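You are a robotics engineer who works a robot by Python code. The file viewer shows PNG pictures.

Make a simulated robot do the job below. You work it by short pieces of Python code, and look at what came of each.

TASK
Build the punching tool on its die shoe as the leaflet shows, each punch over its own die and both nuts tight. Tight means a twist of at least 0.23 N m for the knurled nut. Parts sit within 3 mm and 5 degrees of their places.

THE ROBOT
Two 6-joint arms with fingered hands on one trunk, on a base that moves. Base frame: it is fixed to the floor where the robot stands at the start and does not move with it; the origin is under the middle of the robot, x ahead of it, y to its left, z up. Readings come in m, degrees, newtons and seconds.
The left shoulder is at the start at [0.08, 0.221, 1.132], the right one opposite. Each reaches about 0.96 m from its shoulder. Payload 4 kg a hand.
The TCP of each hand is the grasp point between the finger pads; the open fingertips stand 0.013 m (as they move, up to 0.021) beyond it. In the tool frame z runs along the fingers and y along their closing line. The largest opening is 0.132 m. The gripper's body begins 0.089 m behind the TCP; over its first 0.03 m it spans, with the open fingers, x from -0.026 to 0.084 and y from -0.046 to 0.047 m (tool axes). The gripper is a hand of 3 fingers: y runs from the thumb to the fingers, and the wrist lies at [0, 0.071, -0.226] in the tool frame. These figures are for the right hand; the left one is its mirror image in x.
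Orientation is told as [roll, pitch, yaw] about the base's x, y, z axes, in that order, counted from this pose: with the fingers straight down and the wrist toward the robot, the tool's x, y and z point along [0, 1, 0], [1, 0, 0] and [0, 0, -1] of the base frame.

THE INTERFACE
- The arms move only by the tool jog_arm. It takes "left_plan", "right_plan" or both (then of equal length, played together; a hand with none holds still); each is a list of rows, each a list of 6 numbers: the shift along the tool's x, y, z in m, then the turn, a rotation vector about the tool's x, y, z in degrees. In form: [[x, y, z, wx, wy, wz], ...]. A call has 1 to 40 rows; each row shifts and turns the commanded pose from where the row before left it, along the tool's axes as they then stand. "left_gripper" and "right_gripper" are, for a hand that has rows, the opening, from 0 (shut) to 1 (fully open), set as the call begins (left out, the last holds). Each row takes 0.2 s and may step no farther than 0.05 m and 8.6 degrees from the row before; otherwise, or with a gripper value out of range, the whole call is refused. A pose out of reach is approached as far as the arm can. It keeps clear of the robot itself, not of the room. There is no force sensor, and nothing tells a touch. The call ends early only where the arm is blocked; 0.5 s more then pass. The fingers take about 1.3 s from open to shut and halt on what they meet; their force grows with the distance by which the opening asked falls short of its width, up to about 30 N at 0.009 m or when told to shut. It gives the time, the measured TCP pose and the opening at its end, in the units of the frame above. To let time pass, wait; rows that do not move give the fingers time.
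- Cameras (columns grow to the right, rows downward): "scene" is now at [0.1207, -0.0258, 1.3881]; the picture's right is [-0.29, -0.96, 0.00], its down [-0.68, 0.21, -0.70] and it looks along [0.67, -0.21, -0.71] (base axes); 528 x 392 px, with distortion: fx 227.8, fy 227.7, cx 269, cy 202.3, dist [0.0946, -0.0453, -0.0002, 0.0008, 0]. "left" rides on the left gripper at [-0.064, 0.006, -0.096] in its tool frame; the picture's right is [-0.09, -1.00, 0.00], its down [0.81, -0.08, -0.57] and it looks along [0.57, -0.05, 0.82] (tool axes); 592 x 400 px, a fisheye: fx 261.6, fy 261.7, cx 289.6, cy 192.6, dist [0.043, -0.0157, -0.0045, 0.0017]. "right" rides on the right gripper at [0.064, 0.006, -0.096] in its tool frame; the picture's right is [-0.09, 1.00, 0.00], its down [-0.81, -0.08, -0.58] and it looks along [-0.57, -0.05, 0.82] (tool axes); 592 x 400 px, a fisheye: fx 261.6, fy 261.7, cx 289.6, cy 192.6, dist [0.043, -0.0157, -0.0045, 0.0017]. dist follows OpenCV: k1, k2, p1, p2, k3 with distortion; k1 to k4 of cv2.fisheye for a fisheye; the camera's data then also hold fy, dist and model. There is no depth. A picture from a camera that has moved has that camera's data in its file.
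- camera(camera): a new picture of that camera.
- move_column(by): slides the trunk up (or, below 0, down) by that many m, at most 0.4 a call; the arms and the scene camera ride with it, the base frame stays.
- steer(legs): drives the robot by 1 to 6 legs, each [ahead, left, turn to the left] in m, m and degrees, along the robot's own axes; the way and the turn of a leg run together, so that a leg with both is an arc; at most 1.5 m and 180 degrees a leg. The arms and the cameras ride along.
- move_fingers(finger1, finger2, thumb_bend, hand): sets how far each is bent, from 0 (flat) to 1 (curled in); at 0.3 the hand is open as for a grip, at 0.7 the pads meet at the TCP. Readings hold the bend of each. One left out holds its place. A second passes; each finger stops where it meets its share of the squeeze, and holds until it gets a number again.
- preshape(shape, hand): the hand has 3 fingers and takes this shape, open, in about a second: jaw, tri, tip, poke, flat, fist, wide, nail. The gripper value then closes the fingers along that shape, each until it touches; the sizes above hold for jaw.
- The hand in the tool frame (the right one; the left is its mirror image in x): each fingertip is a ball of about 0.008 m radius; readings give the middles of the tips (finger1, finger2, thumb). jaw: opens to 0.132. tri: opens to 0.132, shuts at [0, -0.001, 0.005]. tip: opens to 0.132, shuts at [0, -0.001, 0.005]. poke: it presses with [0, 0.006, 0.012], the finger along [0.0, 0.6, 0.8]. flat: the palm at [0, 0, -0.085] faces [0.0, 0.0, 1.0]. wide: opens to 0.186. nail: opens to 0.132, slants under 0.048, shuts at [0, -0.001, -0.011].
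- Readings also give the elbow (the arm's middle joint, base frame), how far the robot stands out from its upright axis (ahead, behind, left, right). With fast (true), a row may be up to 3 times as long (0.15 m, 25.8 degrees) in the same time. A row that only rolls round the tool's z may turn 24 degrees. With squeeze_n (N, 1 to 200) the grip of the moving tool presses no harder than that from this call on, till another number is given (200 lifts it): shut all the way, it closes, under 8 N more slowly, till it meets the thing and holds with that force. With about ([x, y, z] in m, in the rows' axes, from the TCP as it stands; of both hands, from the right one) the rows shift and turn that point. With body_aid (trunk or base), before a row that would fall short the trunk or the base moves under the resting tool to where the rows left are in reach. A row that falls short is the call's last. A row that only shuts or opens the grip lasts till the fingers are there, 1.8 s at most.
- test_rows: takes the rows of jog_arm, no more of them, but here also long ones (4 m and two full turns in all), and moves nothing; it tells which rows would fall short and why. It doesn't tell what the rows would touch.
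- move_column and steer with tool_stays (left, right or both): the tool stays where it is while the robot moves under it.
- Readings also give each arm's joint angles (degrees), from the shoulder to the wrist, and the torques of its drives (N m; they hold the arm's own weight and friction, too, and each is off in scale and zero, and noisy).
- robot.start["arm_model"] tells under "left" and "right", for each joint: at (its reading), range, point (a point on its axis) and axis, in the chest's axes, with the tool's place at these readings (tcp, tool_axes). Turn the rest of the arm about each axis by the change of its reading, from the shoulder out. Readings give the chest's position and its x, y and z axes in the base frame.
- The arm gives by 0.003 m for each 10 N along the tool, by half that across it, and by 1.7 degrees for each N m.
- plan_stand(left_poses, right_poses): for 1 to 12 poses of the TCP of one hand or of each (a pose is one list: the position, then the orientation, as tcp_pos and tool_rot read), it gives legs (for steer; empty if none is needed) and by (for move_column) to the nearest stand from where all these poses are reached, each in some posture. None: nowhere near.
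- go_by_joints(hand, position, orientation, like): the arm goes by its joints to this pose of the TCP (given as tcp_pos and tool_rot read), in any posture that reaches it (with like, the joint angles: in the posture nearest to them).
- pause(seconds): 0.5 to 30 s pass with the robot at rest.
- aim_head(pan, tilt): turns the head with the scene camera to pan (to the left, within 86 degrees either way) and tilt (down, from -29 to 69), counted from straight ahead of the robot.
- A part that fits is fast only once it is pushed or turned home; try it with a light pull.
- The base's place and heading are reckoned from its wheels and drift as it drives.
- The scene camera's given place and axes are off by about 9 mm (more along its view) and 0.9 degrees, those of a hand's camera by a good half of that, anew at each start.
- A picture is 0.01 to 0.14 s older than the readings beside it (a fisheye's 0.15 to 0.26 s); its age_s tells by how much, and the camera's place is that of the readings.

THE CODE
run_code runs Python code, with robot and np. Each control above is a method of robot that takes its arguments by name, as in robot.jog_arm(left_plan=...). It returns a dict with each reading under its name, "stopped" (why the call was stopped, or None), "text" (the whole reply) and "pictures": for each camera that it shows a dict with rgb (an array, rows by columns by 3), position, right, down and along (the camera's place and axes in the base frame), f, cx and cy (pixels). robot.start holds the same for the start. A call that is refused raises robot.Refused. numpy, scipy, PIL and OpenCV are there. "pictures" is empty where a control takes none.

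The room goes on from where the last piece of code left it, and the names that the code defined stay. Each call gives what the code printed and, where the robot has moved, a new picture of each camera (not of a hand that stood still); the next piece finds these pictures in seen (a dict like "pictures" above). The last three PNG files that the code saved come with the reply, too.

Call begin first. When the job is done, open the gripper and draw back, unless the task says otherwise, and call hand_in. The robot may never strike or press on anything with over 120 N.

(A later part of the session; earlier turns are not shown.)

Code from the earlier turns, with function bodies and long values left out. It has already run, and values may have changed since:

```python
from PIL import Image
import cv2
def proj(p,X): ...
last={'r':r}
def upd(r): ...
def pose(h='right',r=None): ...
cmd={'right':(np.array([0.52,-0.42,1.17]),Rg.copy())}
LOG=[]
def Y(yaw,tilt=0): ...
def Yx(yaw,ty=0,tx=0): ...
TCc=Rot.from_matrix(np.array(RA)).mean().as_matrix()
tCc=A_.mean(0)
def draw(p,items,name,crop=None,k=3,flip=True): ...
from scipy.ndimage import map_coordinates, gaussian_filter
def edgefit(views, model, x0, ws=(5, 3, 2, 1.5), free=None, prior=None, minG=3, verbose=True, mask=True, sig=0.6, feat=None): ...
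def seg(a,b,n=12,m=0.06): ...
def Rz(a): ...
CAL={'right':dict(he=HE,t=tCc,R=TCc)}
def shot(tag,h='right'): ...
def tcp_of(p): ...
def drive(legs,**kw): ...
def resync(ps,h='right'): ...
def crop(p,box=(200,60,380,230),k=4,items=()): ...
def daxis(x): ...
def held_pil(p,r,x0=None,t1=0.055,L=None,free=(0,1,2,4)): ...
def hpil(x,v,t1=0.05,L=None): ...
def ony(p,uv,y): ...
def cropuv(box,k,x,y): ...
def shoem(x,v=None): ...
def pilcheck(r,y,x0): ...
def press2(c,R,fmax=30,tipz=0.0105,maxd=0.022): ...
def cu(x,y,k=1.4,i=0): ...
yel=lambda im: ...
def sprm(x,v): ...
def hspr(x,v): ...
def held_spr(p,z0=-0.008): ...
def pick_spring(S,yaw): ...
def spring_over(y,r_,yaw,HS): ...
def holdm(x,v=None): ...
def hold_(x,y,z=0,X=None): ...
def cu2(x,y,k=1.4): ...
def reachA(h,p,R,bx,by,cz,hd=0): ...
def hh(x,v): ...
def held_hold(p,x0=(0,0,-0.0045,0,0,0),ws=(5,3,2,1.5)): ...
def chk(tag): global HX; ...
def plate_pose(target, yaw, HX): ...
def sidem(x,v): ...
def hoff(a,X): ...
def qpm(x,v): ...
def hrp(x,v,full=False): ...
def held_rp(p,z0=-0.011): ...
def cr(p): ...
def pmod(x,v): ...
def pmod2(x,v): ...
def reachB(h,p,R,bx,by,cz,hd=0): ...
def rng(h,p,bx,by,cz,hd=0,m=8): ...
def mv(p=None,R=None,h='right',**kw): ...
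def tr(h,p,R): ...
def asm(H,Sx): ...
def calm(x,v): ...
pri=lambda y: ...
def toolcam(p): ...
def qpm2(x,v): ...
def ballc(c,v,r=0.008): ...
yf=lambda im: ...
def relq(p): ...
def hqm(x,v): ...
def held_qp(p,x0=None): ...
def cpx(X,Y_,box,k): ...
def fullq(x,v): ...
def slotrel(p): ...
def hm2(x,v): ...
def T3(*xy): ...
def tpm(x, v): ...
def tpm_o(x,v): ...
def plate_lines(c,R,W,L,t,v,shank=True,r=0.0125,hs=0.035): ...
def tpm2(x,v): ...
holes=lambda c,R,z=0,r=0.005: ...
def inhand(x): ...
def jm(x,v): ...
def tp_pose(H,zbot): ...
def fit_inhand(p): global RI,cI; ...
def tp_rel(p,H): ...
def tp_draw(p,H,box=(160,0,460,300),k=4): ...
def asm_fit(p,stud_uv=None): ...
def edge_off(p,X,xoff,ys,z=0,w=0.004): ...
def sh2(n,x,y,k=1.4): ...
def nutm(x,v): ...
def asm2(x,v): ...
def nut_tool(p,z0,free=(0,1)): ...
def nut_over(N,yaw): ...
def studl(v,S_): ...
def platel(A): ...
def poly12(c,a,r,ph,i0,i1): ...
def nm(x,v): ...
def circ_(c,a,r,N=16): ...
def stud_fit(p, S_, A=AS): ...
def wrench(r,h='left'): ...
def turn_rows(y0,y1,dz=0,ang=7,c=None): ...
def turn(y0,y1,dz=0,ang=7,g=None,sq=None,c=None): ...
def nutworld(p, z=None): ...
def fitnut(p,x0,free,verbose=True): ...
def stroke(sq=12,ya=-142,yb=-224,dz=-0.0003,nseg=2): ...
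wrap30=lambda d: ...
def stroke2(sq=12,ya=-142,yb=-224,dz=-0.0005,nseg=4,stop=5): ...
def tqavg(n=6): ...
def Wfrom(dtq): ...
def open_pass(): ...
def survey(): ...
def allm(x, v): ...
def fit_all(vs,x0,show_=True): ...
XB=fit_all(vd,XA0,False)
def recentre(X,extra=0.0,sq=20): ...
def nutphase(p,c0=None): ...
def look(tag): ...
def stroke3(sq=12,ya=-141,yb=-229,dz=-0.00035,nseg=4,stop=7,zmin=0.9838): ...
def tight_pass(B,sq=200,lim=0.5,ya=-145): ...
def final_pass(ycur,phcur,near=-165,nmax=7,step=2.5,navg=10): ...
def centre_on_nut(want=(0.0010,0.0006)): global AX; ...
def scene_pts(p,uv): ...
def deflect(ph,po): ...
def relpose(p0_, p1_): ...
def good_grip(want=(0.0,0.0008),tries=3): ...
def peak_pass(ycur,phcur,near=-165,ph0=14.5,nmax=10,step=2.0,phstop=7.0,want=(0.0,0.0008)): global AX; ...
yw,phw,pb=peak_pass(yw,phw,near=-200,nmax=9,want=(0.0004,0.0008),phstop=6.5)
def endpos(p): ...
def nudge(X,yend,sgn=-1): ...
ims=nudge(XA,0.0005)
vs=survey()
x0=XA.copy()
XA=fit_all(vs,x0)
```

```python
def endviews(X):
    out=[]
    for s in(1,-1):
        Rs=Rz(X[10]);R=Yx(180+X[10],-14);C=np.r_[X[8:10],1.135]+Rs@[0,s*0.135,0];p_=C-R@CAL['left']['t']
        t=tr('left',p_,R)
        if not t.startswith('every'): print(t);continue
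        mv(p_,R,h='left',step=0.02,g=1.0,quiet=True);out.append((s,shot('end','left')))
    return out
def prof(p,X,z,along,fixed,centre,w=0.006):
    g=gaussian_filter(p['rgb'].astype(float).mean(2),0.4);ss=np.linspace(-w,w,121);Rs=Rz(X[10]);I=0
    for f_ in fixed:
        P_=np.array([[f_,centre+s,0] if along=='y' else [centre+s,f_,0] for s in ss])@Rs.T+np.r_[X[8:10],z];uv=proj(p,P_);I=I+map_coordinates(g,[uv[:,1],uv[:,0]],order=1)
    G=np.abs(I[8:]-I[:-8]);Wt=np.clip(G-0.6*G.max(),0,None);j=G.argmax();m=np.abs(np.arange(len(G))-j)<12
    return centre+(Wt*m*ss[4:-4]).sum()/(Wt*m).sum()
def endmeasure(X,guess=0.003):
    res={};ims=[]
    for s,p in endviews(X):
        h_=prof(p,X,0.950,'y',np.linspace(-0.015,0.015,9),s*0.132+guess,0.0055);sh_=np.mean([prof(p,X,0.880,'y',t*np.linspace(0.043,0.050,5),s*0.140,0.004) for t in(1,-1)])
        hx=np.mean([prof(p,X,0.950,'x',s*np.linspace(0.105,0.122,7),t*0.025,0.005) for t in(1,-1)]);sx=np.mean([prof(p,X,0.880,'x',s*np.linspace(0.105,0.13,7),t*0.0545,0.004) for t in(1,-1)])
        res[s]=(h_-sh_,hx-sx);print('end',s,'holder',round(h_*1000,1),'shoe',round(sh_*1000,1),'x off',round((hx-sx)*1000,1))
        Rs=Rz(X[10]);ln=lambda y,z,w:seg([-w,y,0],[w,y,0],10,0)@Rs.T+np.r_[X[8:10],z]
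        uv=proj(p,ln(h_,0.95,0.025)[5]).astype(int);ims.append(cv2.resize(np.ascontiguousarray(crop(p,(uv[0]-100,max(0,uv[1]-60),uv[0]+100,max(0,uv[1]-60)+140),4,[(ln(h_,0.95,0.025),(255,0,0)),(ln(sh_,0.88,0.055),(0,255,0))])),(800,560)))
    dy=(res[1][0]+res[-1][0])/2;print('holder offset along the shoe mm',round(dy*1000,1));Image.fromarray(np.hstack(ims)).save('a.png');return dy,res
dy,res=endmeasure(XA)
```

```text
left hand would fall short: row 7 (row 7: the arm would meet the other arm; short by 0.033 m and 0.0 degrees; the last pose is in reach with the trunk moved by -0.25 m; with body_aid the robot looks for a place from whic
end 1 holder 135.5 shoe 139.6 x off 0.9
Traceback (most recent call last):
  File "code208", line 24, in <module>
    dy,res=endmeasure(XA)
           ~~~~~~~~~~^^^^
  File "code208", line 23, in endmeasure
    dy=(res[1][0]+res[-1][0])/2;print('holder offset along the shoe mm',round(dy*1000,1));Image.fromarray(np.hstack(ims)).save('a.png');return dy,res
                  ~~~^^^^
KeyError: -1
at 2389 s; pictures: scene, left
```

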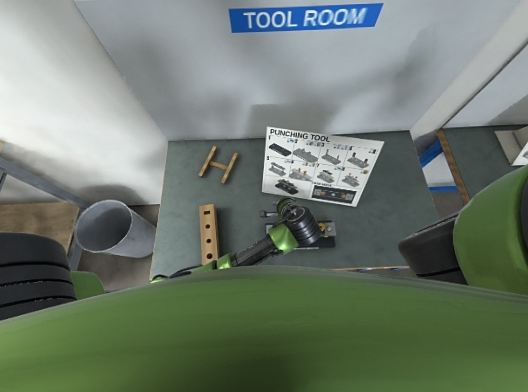

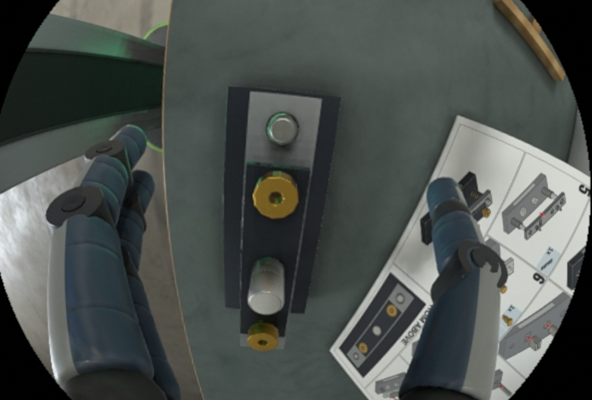

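```python
def gap(p,X,g_h):
    h_=prof(p,X,0.950,'y',np.linspace(0.012,0.021,5),g_h,0.005);sh_=prof(p,X,0.880,'y',np.linspace(0.038,0.049,5),0.140,0.004);return h_,sh_
def nudge2(X,off,back=0.0):
    Rs=Rz(X[10]);R=Y(180+X[10]);S0=np.r_[X[8:10],0.948]
    P_=lambda e: S0+Rs@[0.008,0.1321+e+0.020,0]
    e0=off+0.002
    mv(P_(e0+0.004)+[0,0,0.08],R,h='left',g=0.0,sq=10,step=0.02,hold=5,quiet=True);mv(P_(e0+0.004),R,h='left',step=0.008,quiet=True)
    ps=[shot('nd0','left')];mv(dp=[0,0,0.001],h='left',quiet=True);ps.append(shot('nd0','left'));mv(dp=[0,0,-0.001],h='left',quiet=True);ps.append(shot('nd0','left'));resync(ps,'left')
    mv(P_(e0),R,h='left',step=0.002,quiet=True);p0_=shot('nd1','left');t0=tqavg(3);ims=[p0_];h0,s0=gap(p0_,X,0.132+off);h_=h0;print('start',round(h0*1000,1),round(s0*1000,1))
    for e in np.arange(e0-0.001,-0.009,-0.001):
        mv(P_(e),R,h='left',quiet=True);W=Wfrom(tqavg(3)-t0);p=shot('nd','left');h_,s_=gap(p,X,h_);now=off+(h_-s_)-(h0-s0)
        print(round(e*1000,1),'F',W[:3].round(1),'holder',round(h_*1000,1),'shoe',round(s_*1000,1),'offset now',round(now*1000,1))
        if np.linalg.norm(W[:2])>18 or now<-back+0.0003: break
    ims.append(p);mv(P_(e0),R,h='left',step=0.002,quiet=True);p=shot('nd2','left');ims.append(p);h_,s_=gap(p,X,h_);print('after letting go',round((off+(h_-s_)-(h0-s0))*1000,1));mv(dp=[0,0,0.09],h='left',step=0.012,quiet=True)
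    return ims
ims=nudge2(XA,0.0036)
Image.fromarray(np.hstack([crop(v,(190,80,400,330),3) for v in ims])).save('b.png')
```

```text
resync [-0.3 -1.5  0.5] [0.13 0.29 0.01]
start 135.7 141.0
4.6 F [ 1.8  0.5 -0.5] holder 135.7 shoe 141.0 offset now 3.6
3.6 F [0.7 0.3 0.2] holder 135.6 shoe 140.7 offset now 3.8
2.6 F [ 1.7 -0.3 -0.9] holder 135.5 shoe 140.6 offset now 3.9
1.6 F [0.3 0.2 0.1] holder 135.9 shoe 140.7 offset now 4.0
0.6 F [ 0.8 -0.9 -0.2] holder 135.7 shoe 140.7 offset now 3.9
-0.4 F [ 0.8 -4.9 -0.3] holder 135.2 shoe 140.6 offset now 3.4
-1.4 F [ 0.9 -6.9 -0.9] holder 135.1 shoe 140.5 offset now 3.4
-2.4 F [ 1.3 -6.5 -0.4] holder 134.4 shoe 140.0 offset now 3.3
-3.4 F [ 3.1 -6.3 -0.4] holder 134.0 shoe 140.5 offset now 2.3
-4.4 F [ 1.1 -7.1  0. ] holder 133.7 shoe 140.8 offset now 1.7
-5.4 F [ 1.6 -5.5 -0.4] holder 131.9 shoe 140.4 offset now 0.4
-6.4 F [ 0.6 -6.8  0.3] holder 131.8 shoe 140.4 offset now 0.3
-7.4 F [ 1.1 -6.1 -0.3] holder 130.7 shoe 140.6 offset now -1.1
after letting go -0.3
at 2440 s; pictures: scene, left, b.png
```

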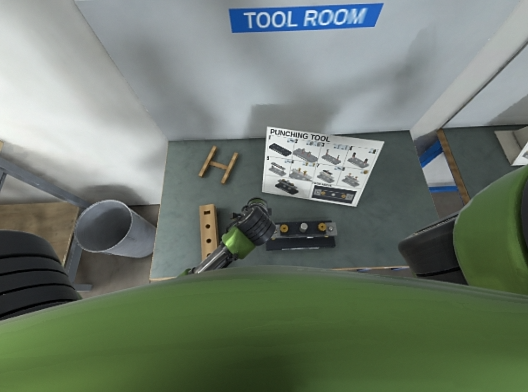

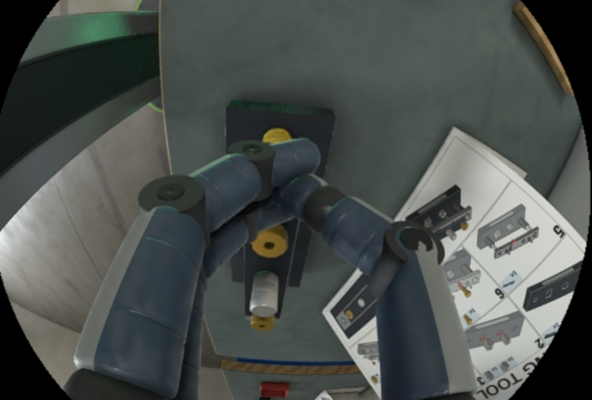

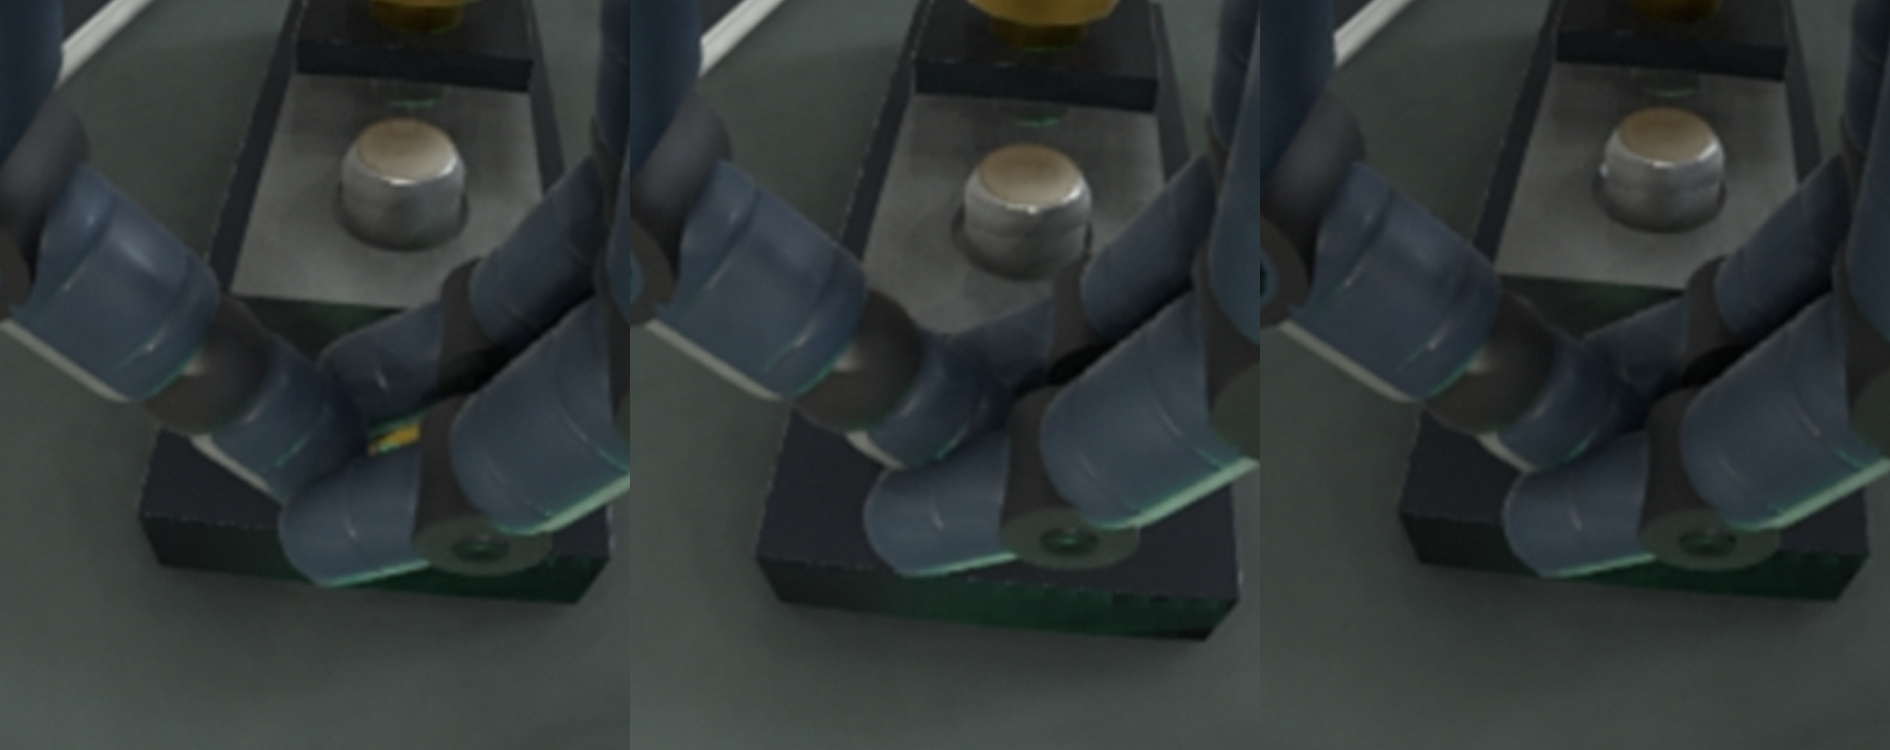

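```python
def endviews(X):
    out=[]
    for s,yy in((1,0.135),(-1,-0.085)):
        Rs=Rz(X[10]);R=Yx(180+X[10],-14);C=np.r_[X[8:10],1.135]+Rs@[0,yy,0];p_=C-R@CAL['left']['t']
        t=tr('left',p_,R)
        if not t.startswith('every'): print(t);continue
        mv(p_,R,h='left',step=0.02,g=1.0,quiet=True,hold=3);out.append((s,shot('end','left')))
    return out
dy,res=endmeasure(XA,0.0)
Image.open('a.png').save('b.png')
vs=survey();XA=fit_all(vs,XB)
```

```text
end 1 holder 131.5 shoe 139.1 x off 1.3
end -1 holder -132.9 shoe -139.7 x off -0.3
holder offset along the shoe mm -0.4
edgefit n 495 med|r| 0.21
shoe [ 0.5078 -0.4489 -2.3341] | holder rel [0.4 1.2] z 0.9526 dyaw -0.43 | top rel [ 0.1 -1.3] z 0.9675 dyaw 0.12 | pillars [  1.1 108.3] [  -3.7 -111.2] 0.9622
at 2458 s; pictures: scene, left, b.png, a.png
```

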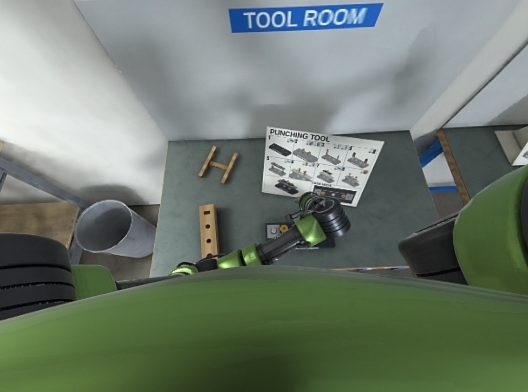

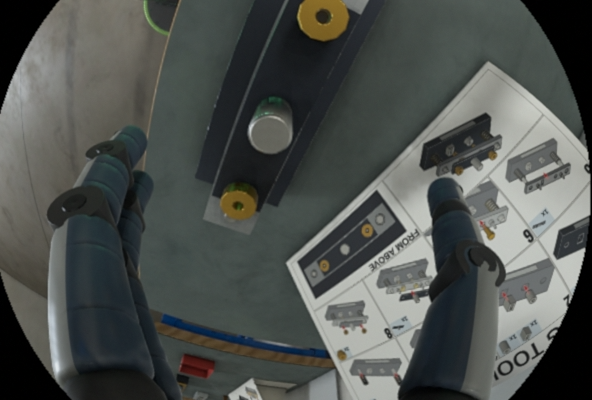

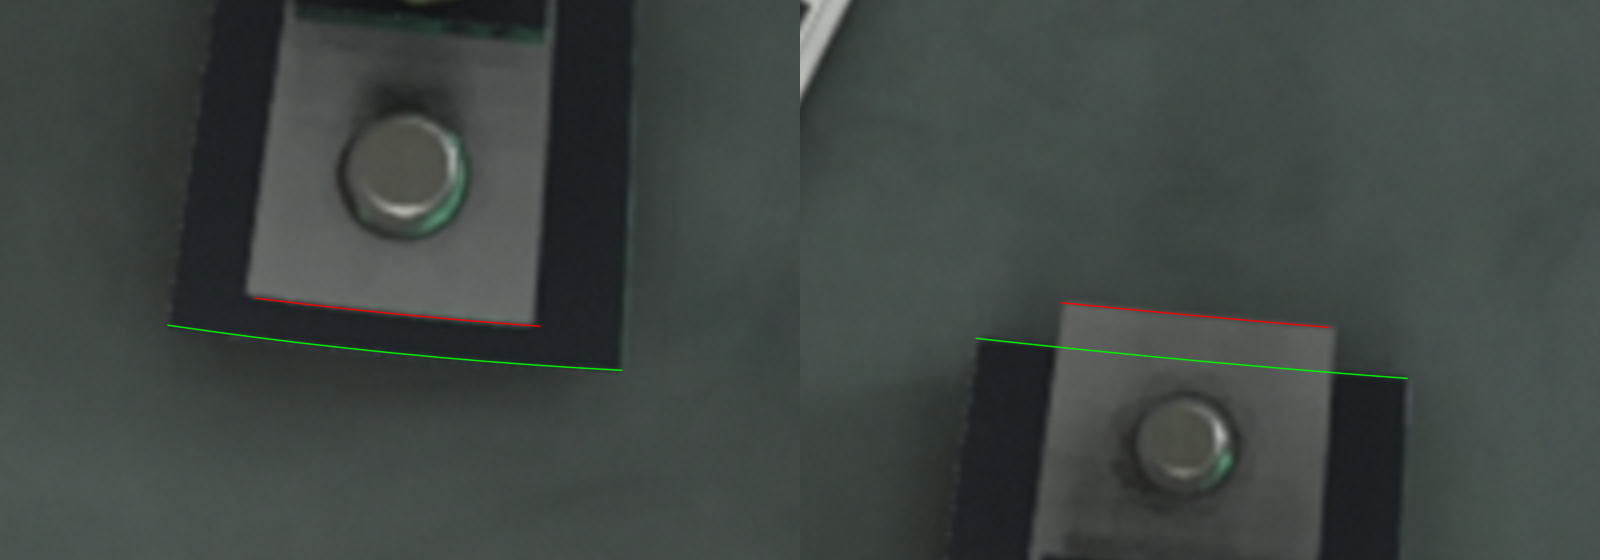

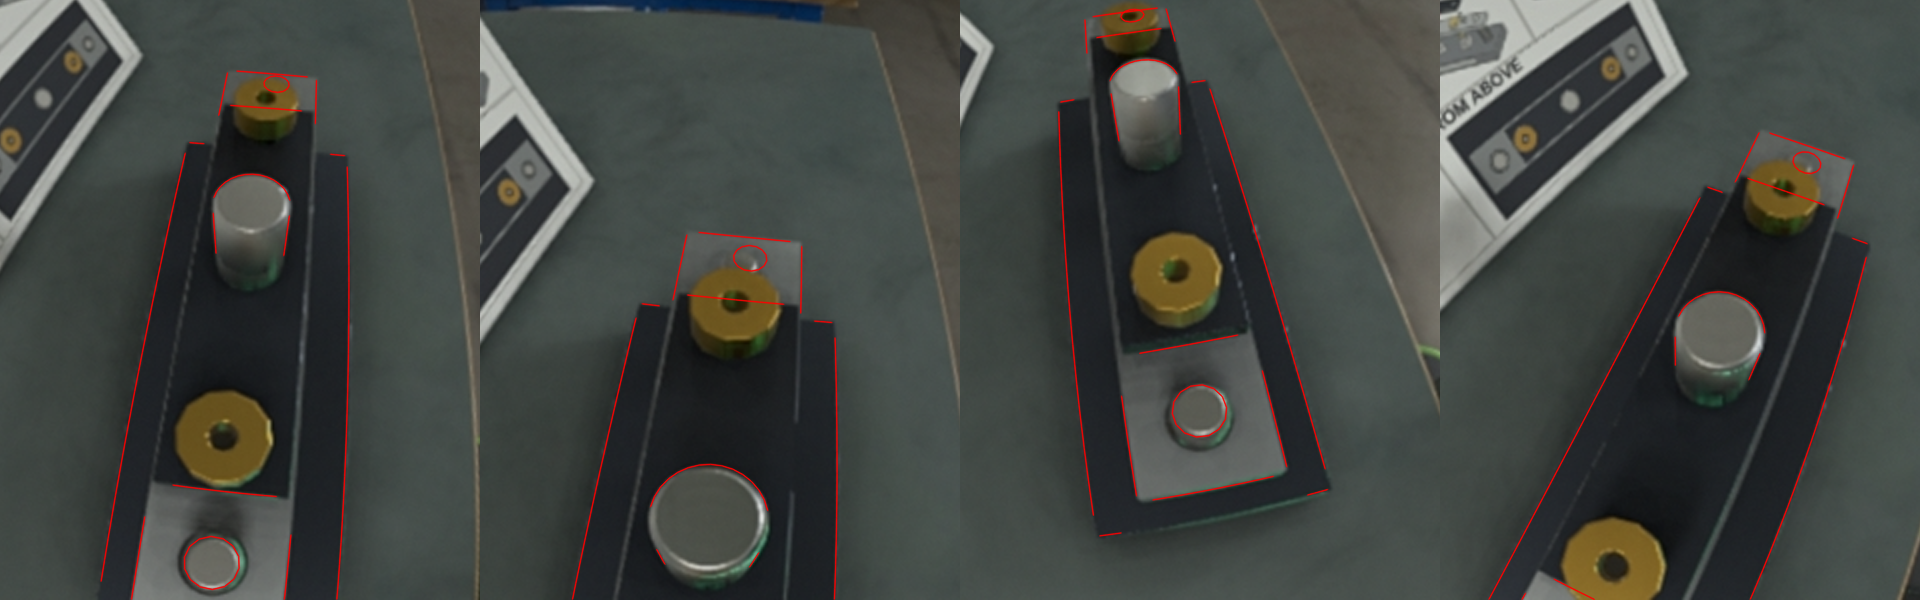

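```python
mv([0.55,-0.25,1.08],Y(-175),h='left',step=0.03,quiet=True)
mv([0.62,-0.05,1.10],Y(-140),h='left',step=0.03,quiet=True)
cmd['right']=pose('right')
r=upd(robot.preshape(shape='jaw',hand='right'))
drive([[-0.22,0,0]])
bx,by,hd=last['r']['robot x, y, heading'];cz=last['r']['chest position'][2]
for tilt in(0,-20,-35,-45):
    R=Yx(90,tilt);p_=np.array([0.405,-0.449,0.905]);print(tilt,(p_+R@tCc).round(3),(R@TCc)[:,2].round(2),reachA('right',p_,R,bx,by,cz))
```

```text
base [ 0.2183 -0.2845  0.    ] -> [-0.0057 -0.2826  0.2   ] None
right resid [ 1.5 -1.5  0.4]
left resid [ 6.  -2.  -1.5]
0 [ 0.345 -0.439  1.004] [ 0.58 -0.05 -0.81] (17, [-21, -3, 86, -37, -98, -70], [0.09, -0.5, 1.21])
-20 [ 0.314 -0.439  0.978] [ 0.82 -0.05 -0.57] (29, [-26, -13, 93, -44, -86, -51], [0.03, -0.52, 1.21])
-35 [ 0.299 -0.439  0.952] [ 0.94 -0.05 -0.33] (36, [-32, -18, 93, -52, -79, -32], [0.0, -0.55, 1.22])
-45 [ 0.292 -0.439  0.933] [ 0.98 -0.05 -0.17] (39, [-36, -20, 90, -60, -76, -18], [-0.0, -0.56, 1.22])
at 2466 s; pictures: scene, right, left
```

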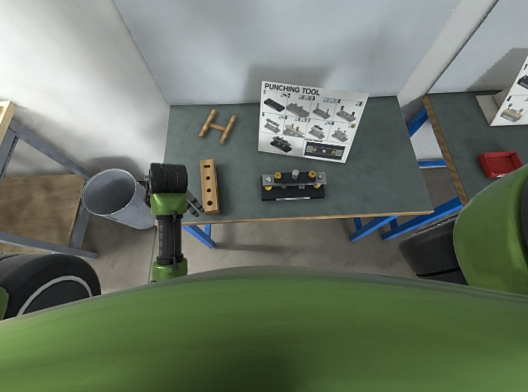

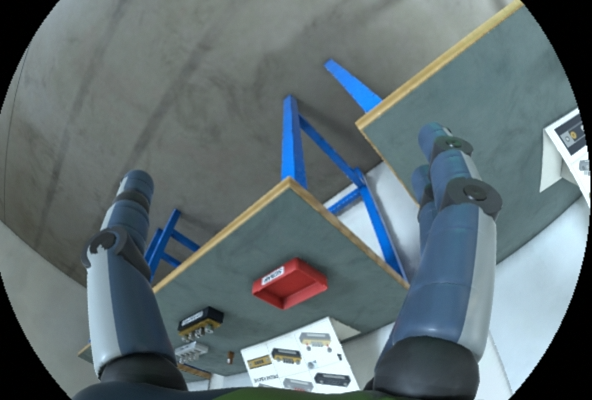

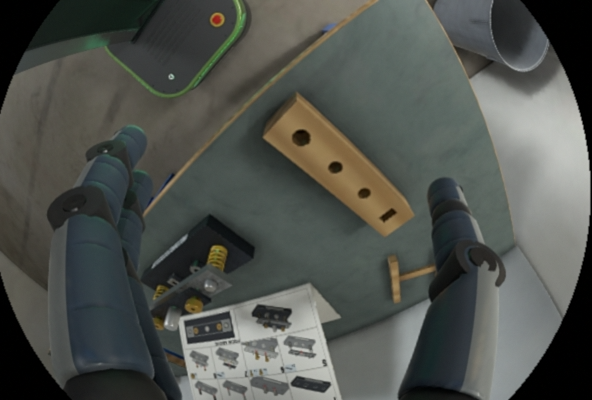

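```python
cmd['right']=pose('right');cmd['left']=pose('left');n0=len(LOG)
for p_,R_ in [([0.36,-0.72,1.06],Y(85)),([0.37,-0.47,1.0],Yx(90,-20)),([0.385,-0.452,0.93],Yx(90,-45)),([0.395,-0.452,0.905],Yx(90,-48))]:
    t=tr('right',p_,R_)
    if not t.startswith('every'): print(p_,t);break
    mv(p_,R_,step=0.02,ang=5)
p=shot('front');print(p['position'])
draw(p,[],'a.png',(70,90,520,330),4)
```

```text
at [ 0.3574 -0.7178  1.0598] [-0.  -0.1 84.8] err mm [-2.6  2.2 -0.2] deg [ 0.1 -0.  -0.2] w 0.1321 q [26.0, -8.0, 118.0, -37.0, -92.0, -119.0] cz 1.5828
at [ 0.3685 -0.4704  1.0011] [-19.9  -0.1  89.8] err mm [-1.5 -0.4  1.1] deg [ 0.1  0.1 -0.2] w 0.1321 q [-26.0, -22.0, 117.0, -44.0, -96.0, -61.0] cz 1.5821
at [ 0.3823 -0.4523  0.9304] [-44.9   0.   89.8] err mm [-2.7 -0.3  0.4] deg [ 0.   0.1 -0.2] w 0.1321 q [-40.0, -25.0, 98.0, -58.0, -81.0, -18.0] cz 1.5821
at [ 0.3941 -0.4523  0.9056] [-48.   -0.3  89.9] err mm [-0.9 -0.3  0.6] deg [ 0.3 -0.  -0.1] w 0.1321 q [-40.0, -22.0, 90.0, -62.0, -77.0, -11.0] cz 1.5822
[ 0.2796 -0.4417  0.9271]
at 2477 s; pictures: scene, right, a.png
```

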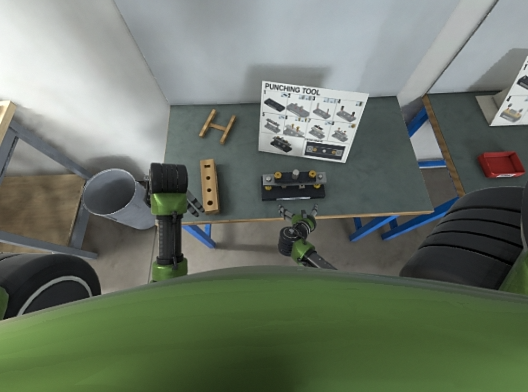

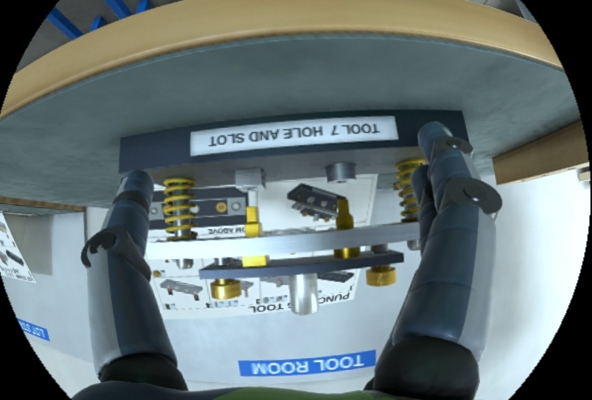

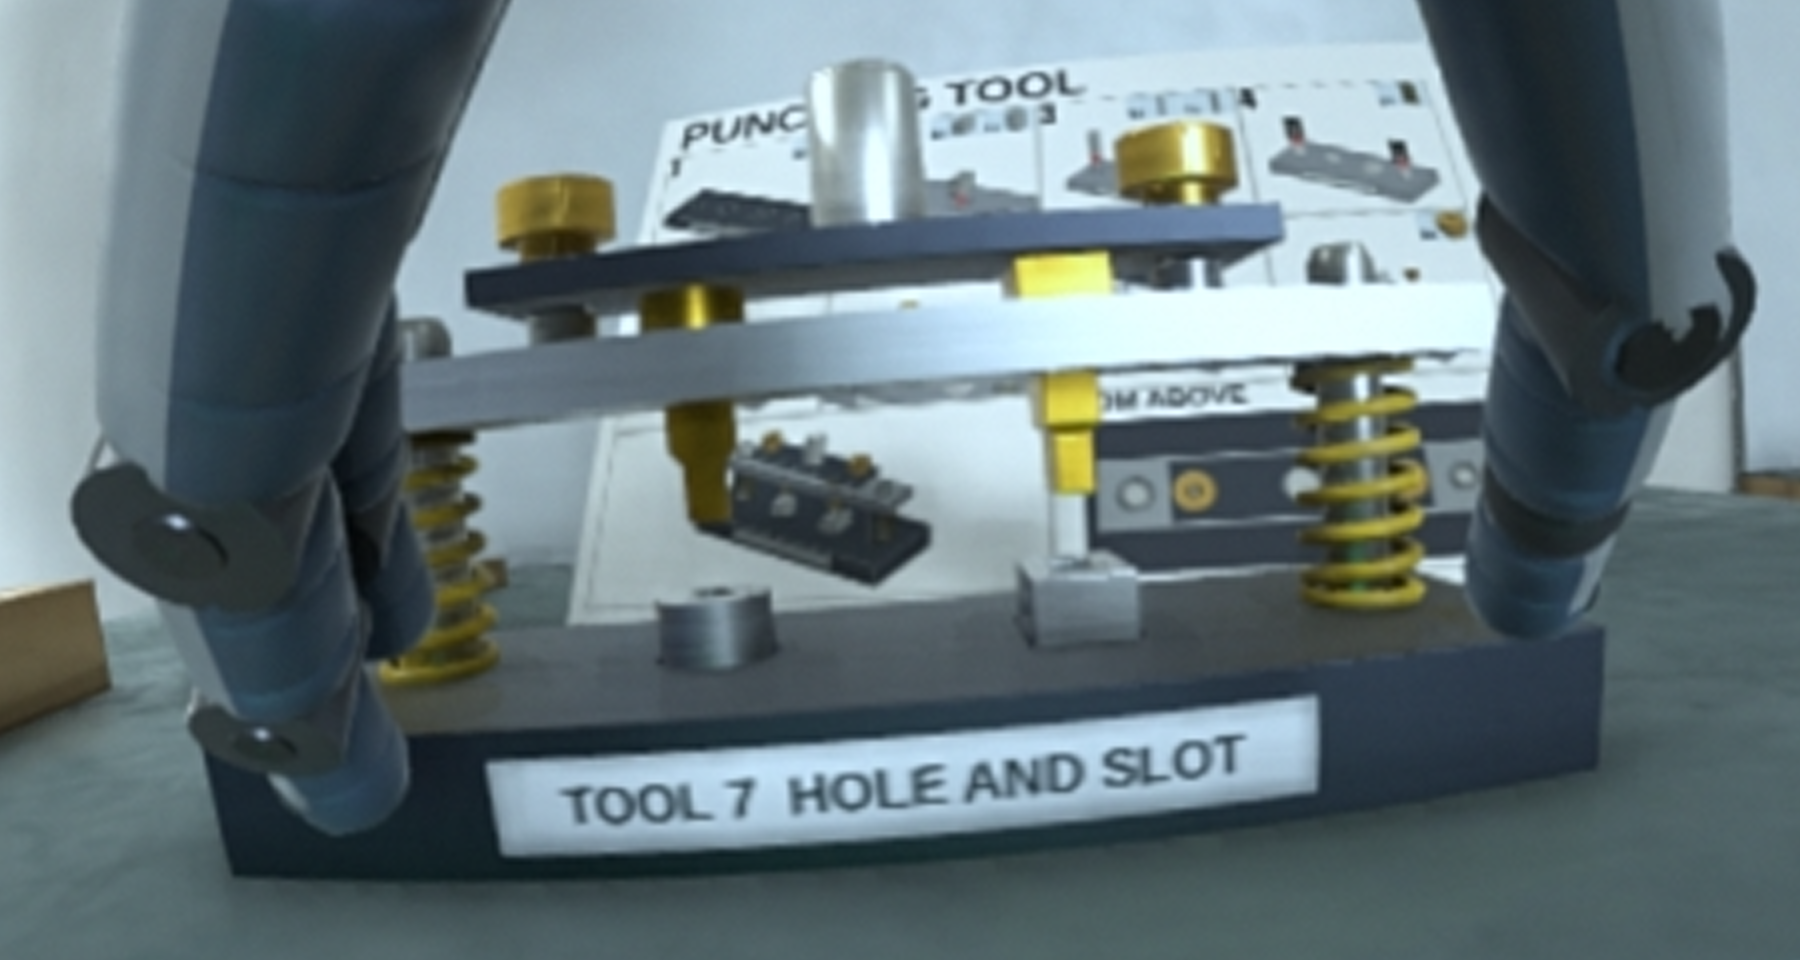

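```python
def rectview(p,c,yaw,y0,y1,z0,z1,s=6000):
    Rs=Rz(yaw);yy,zz=np.meshgrid(np.arange(y1,y0,-1/s),np.arange(z1,z0,-1/s));P_=np.c_[0*yy.ravel(),yy.ravel(),zz.ravel()]@Rs.T+np.r_[c[:2],0]
    uv=proj(p,P_).astype(np.float32).reshape(yy.shape+(2,));return cv2.remap(p['rgb'],uv[...,0],uv[...,1],cv2.INTER_CUBIC)
views=[p]
for p_,R_ in [([0.40,-0.40,0.955],Yx(90,-50)),([0.40,-0.52,0.955],Yx(90,-50)),([0.40,-0.545,0.905],Yx(90,-48)),([0.40,-0.36,0.905],Yx(90,-48))]:
    t=tr('right',p_,R_)
    if not t.startswith('every'): print(p_,t);continue
    mv(p_,R_,step=0.015,ang=5,quiet=True);views.append(shot('front'));print(views[-1]['position'])
# shoe position in the present odometry frame, from its front face
def sf(x,v):
    Rs=Rz(x[2]);c=np.r_[x[:2],0];return [l@Rs.T+c for l in [seg([-0.0544,-0.1398,z],[-0.0544,0.1398,z],30,0.03) for z in(0.85,0.880)]+[seg([-0.0544,s*0.1398,0.85],[-0.0544,s*0.1398,0.88],6,0.1) for s in(1,-1)]]
SF=edgefit(views,sf,[0.508,-0.449,-2.3],ws=(8,5,3,2));print(SF)
ims=[rectview(v,SF,SF[2],-0.15,0.15,0.87,1.015,4000) for v in views]
for im in ims:
    for y in(0.108,0.07,0.04,-0.04,-0.07,-0.108): u=int((0.15-y)*4000);im[::6,u]=(255,0,0)
Image.fromarray(np.vstack(ims[1:3])).save('a.png');Image.fromarray(np.vstack([ims[0]]+ims[3:])).save('b.png')
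```

```text
[ 0.2838 -0.3885  0.9739]
[ 0.2842 -0.5094  0.9736]
[ 0.2834 -0.5354  0.9266]
[ 0.2846 -0.3507  0.9267]
edgefit n 319 med|r| 0.38
[ 0.5098 -0.448  -2.5187]
at 2488 s; pictures: scene, right, a.png, b.png
```

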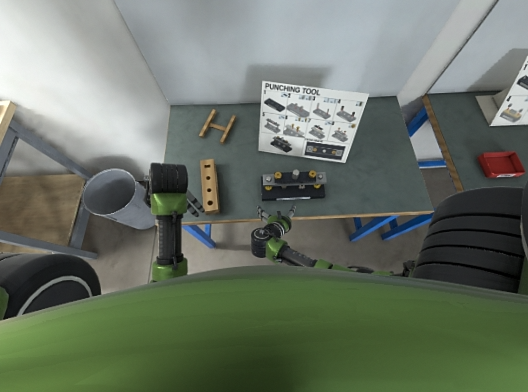

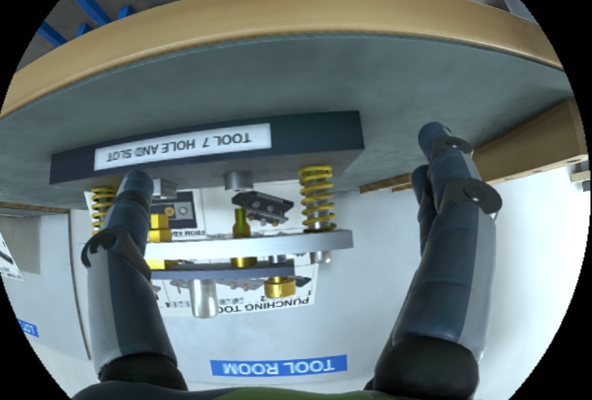

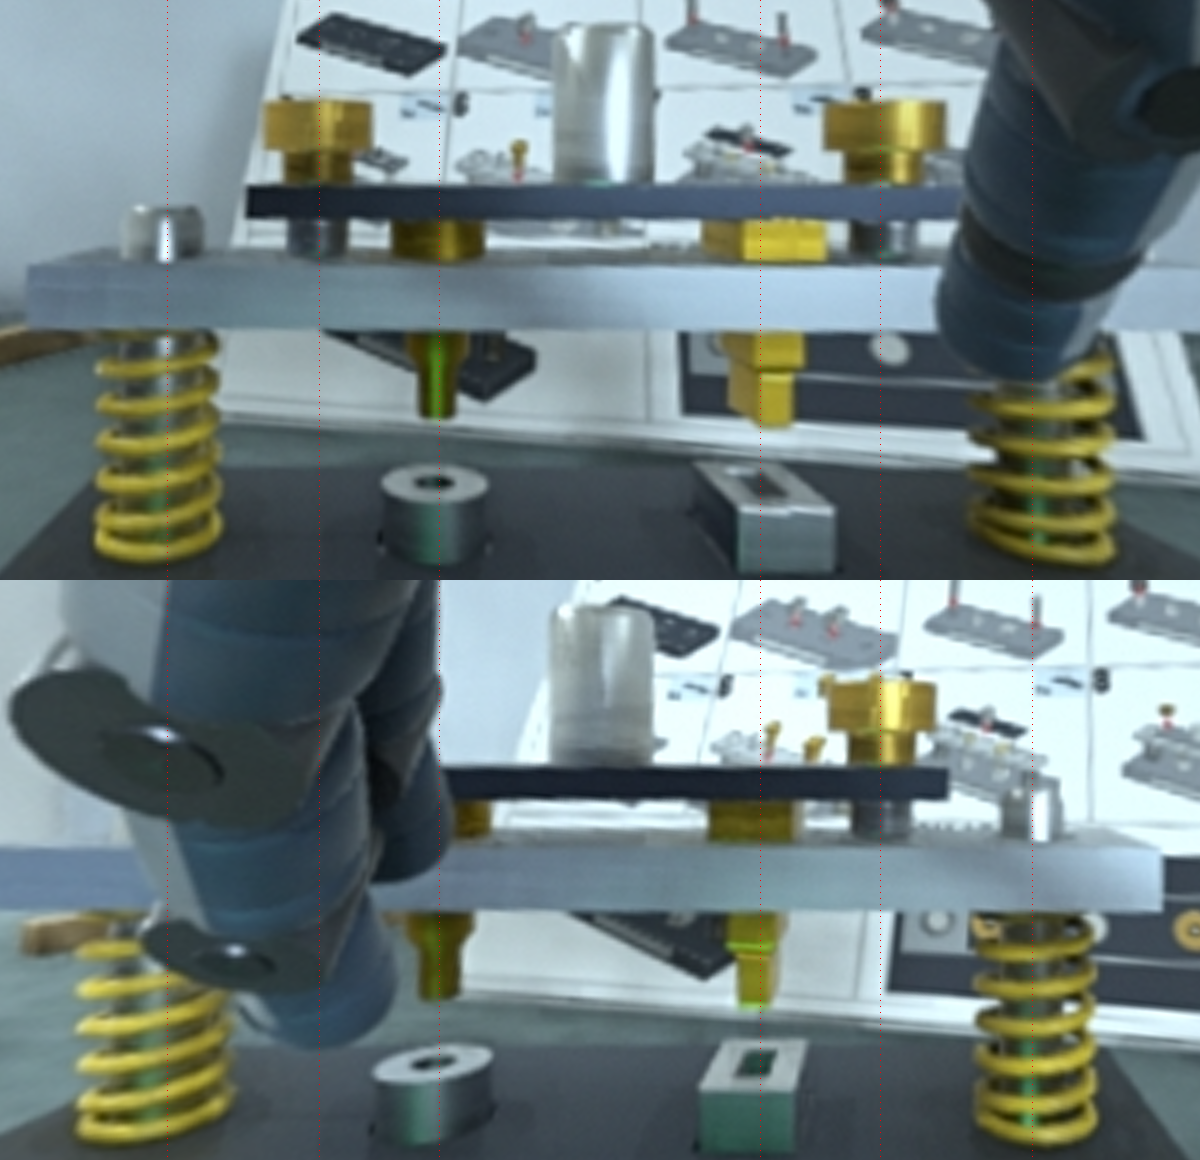

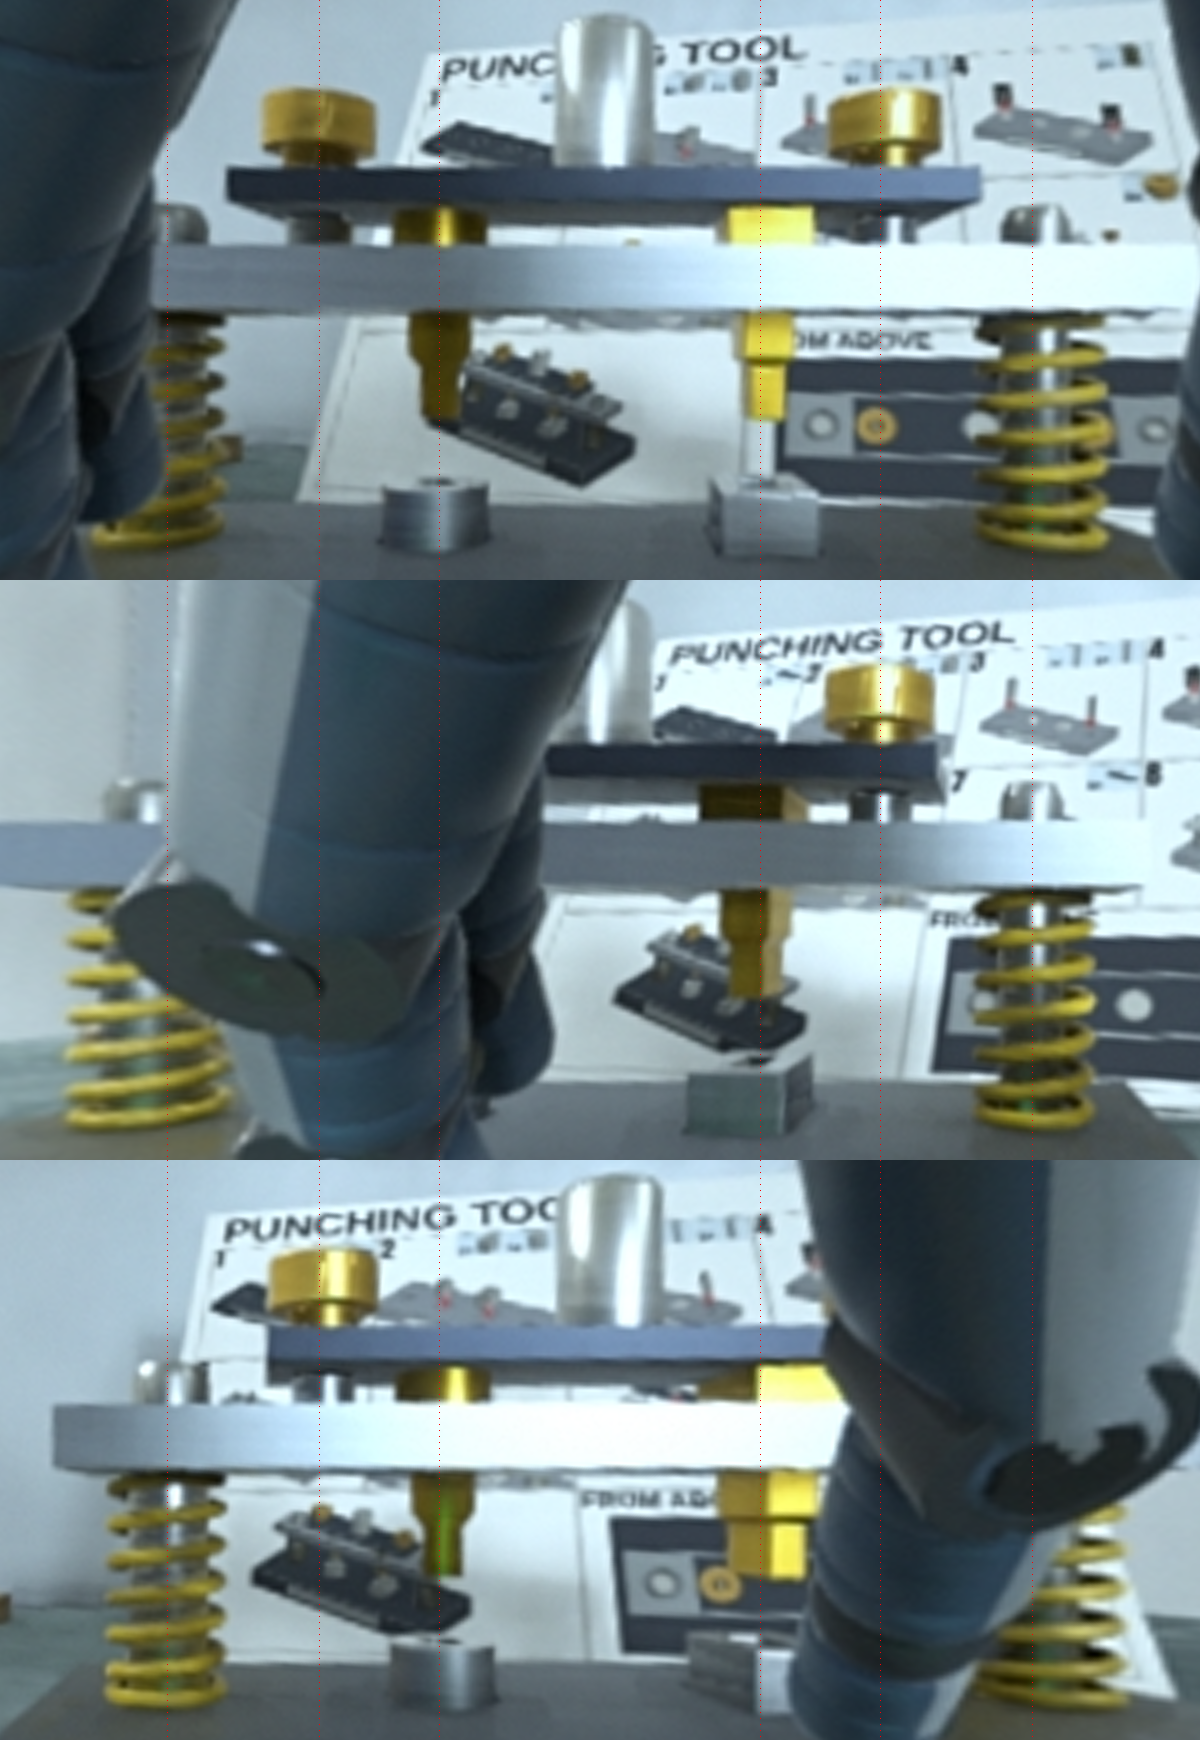

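```python
for p_,R_ in [([0.36,-0.42,0.98],Yx(90,-35)),([0.33,-0.68,1.07],Y(88))]:
    t=tr('right',p_,R_)
    if not t.startswith('every'): print(p_,t);break
    mv(p_,R_,step=0.02,ang=5,g=1.0)
r=upd(robot.pause(seconds=5))
print(r['left_tcp_pos'],r['left_grip_width'],r['right_tcp_pos'],r['right_grip_width'])
im=robot.camera(camera='scene')['pictures']['scene']['rgb']
Image.fromarray(im[70:250,140:420]).resize((1400,900),Image.BICUBIC).save('a.png')
```

```text
at [ 0.3591 -0.4207  0.9807] [-35.2   0.1  90.2] err mm [-0.9 -0.7  0.7] deg [-0.1 -0.2  0.2] w 0.1321 q [-45.0, -25.0, 111.0, -50.0, -96.0, -33.0] cz 1.5821
at [ 0.328  -0.6798  1.0704] [-0.2 -0.2 88.1] err mm [-2.   0.2  0.4] deg [ 0.2 -0.2  0.1] w 0.1321 q [23.0, -15.0, 126.0, -37.0, -93.0, -119.0] cz 1.5822
[0.3987, -0.0475, 1.0989] 0.1317 [0.3277, -0.6795, 1.0704] 0.1321
at 2498 s; pictures: scene, right, a.png
```

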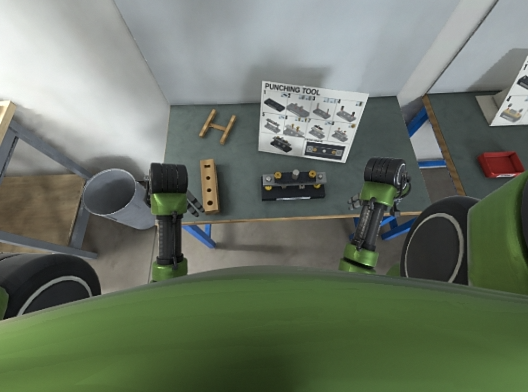

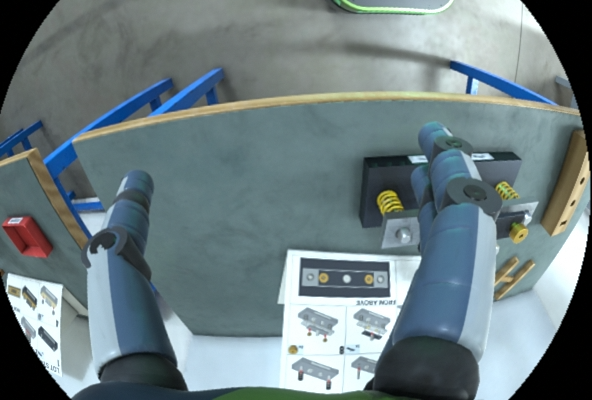

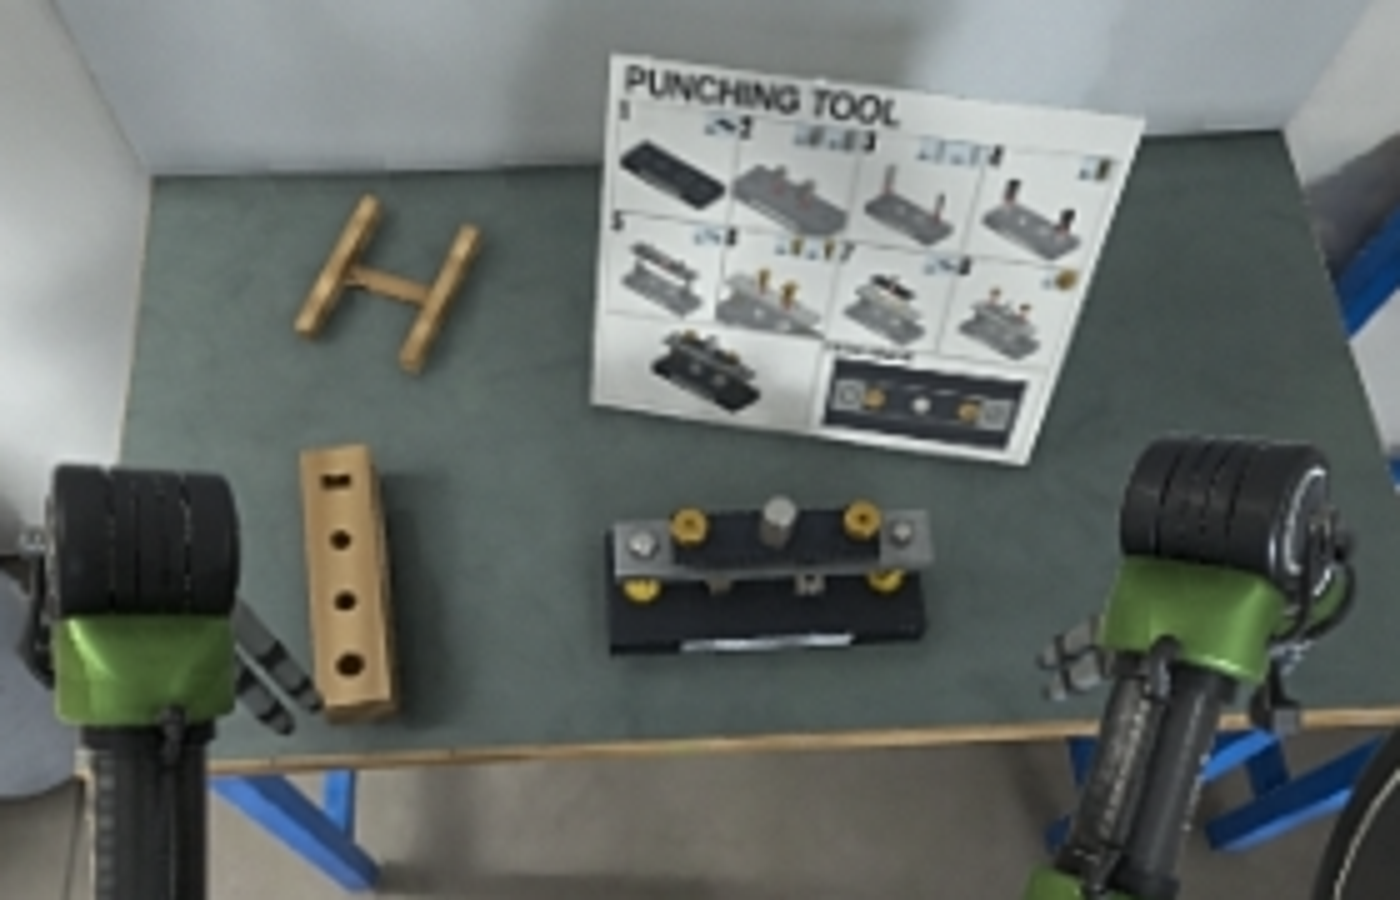

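Request:
hand_in()

```text
Handed in.
```

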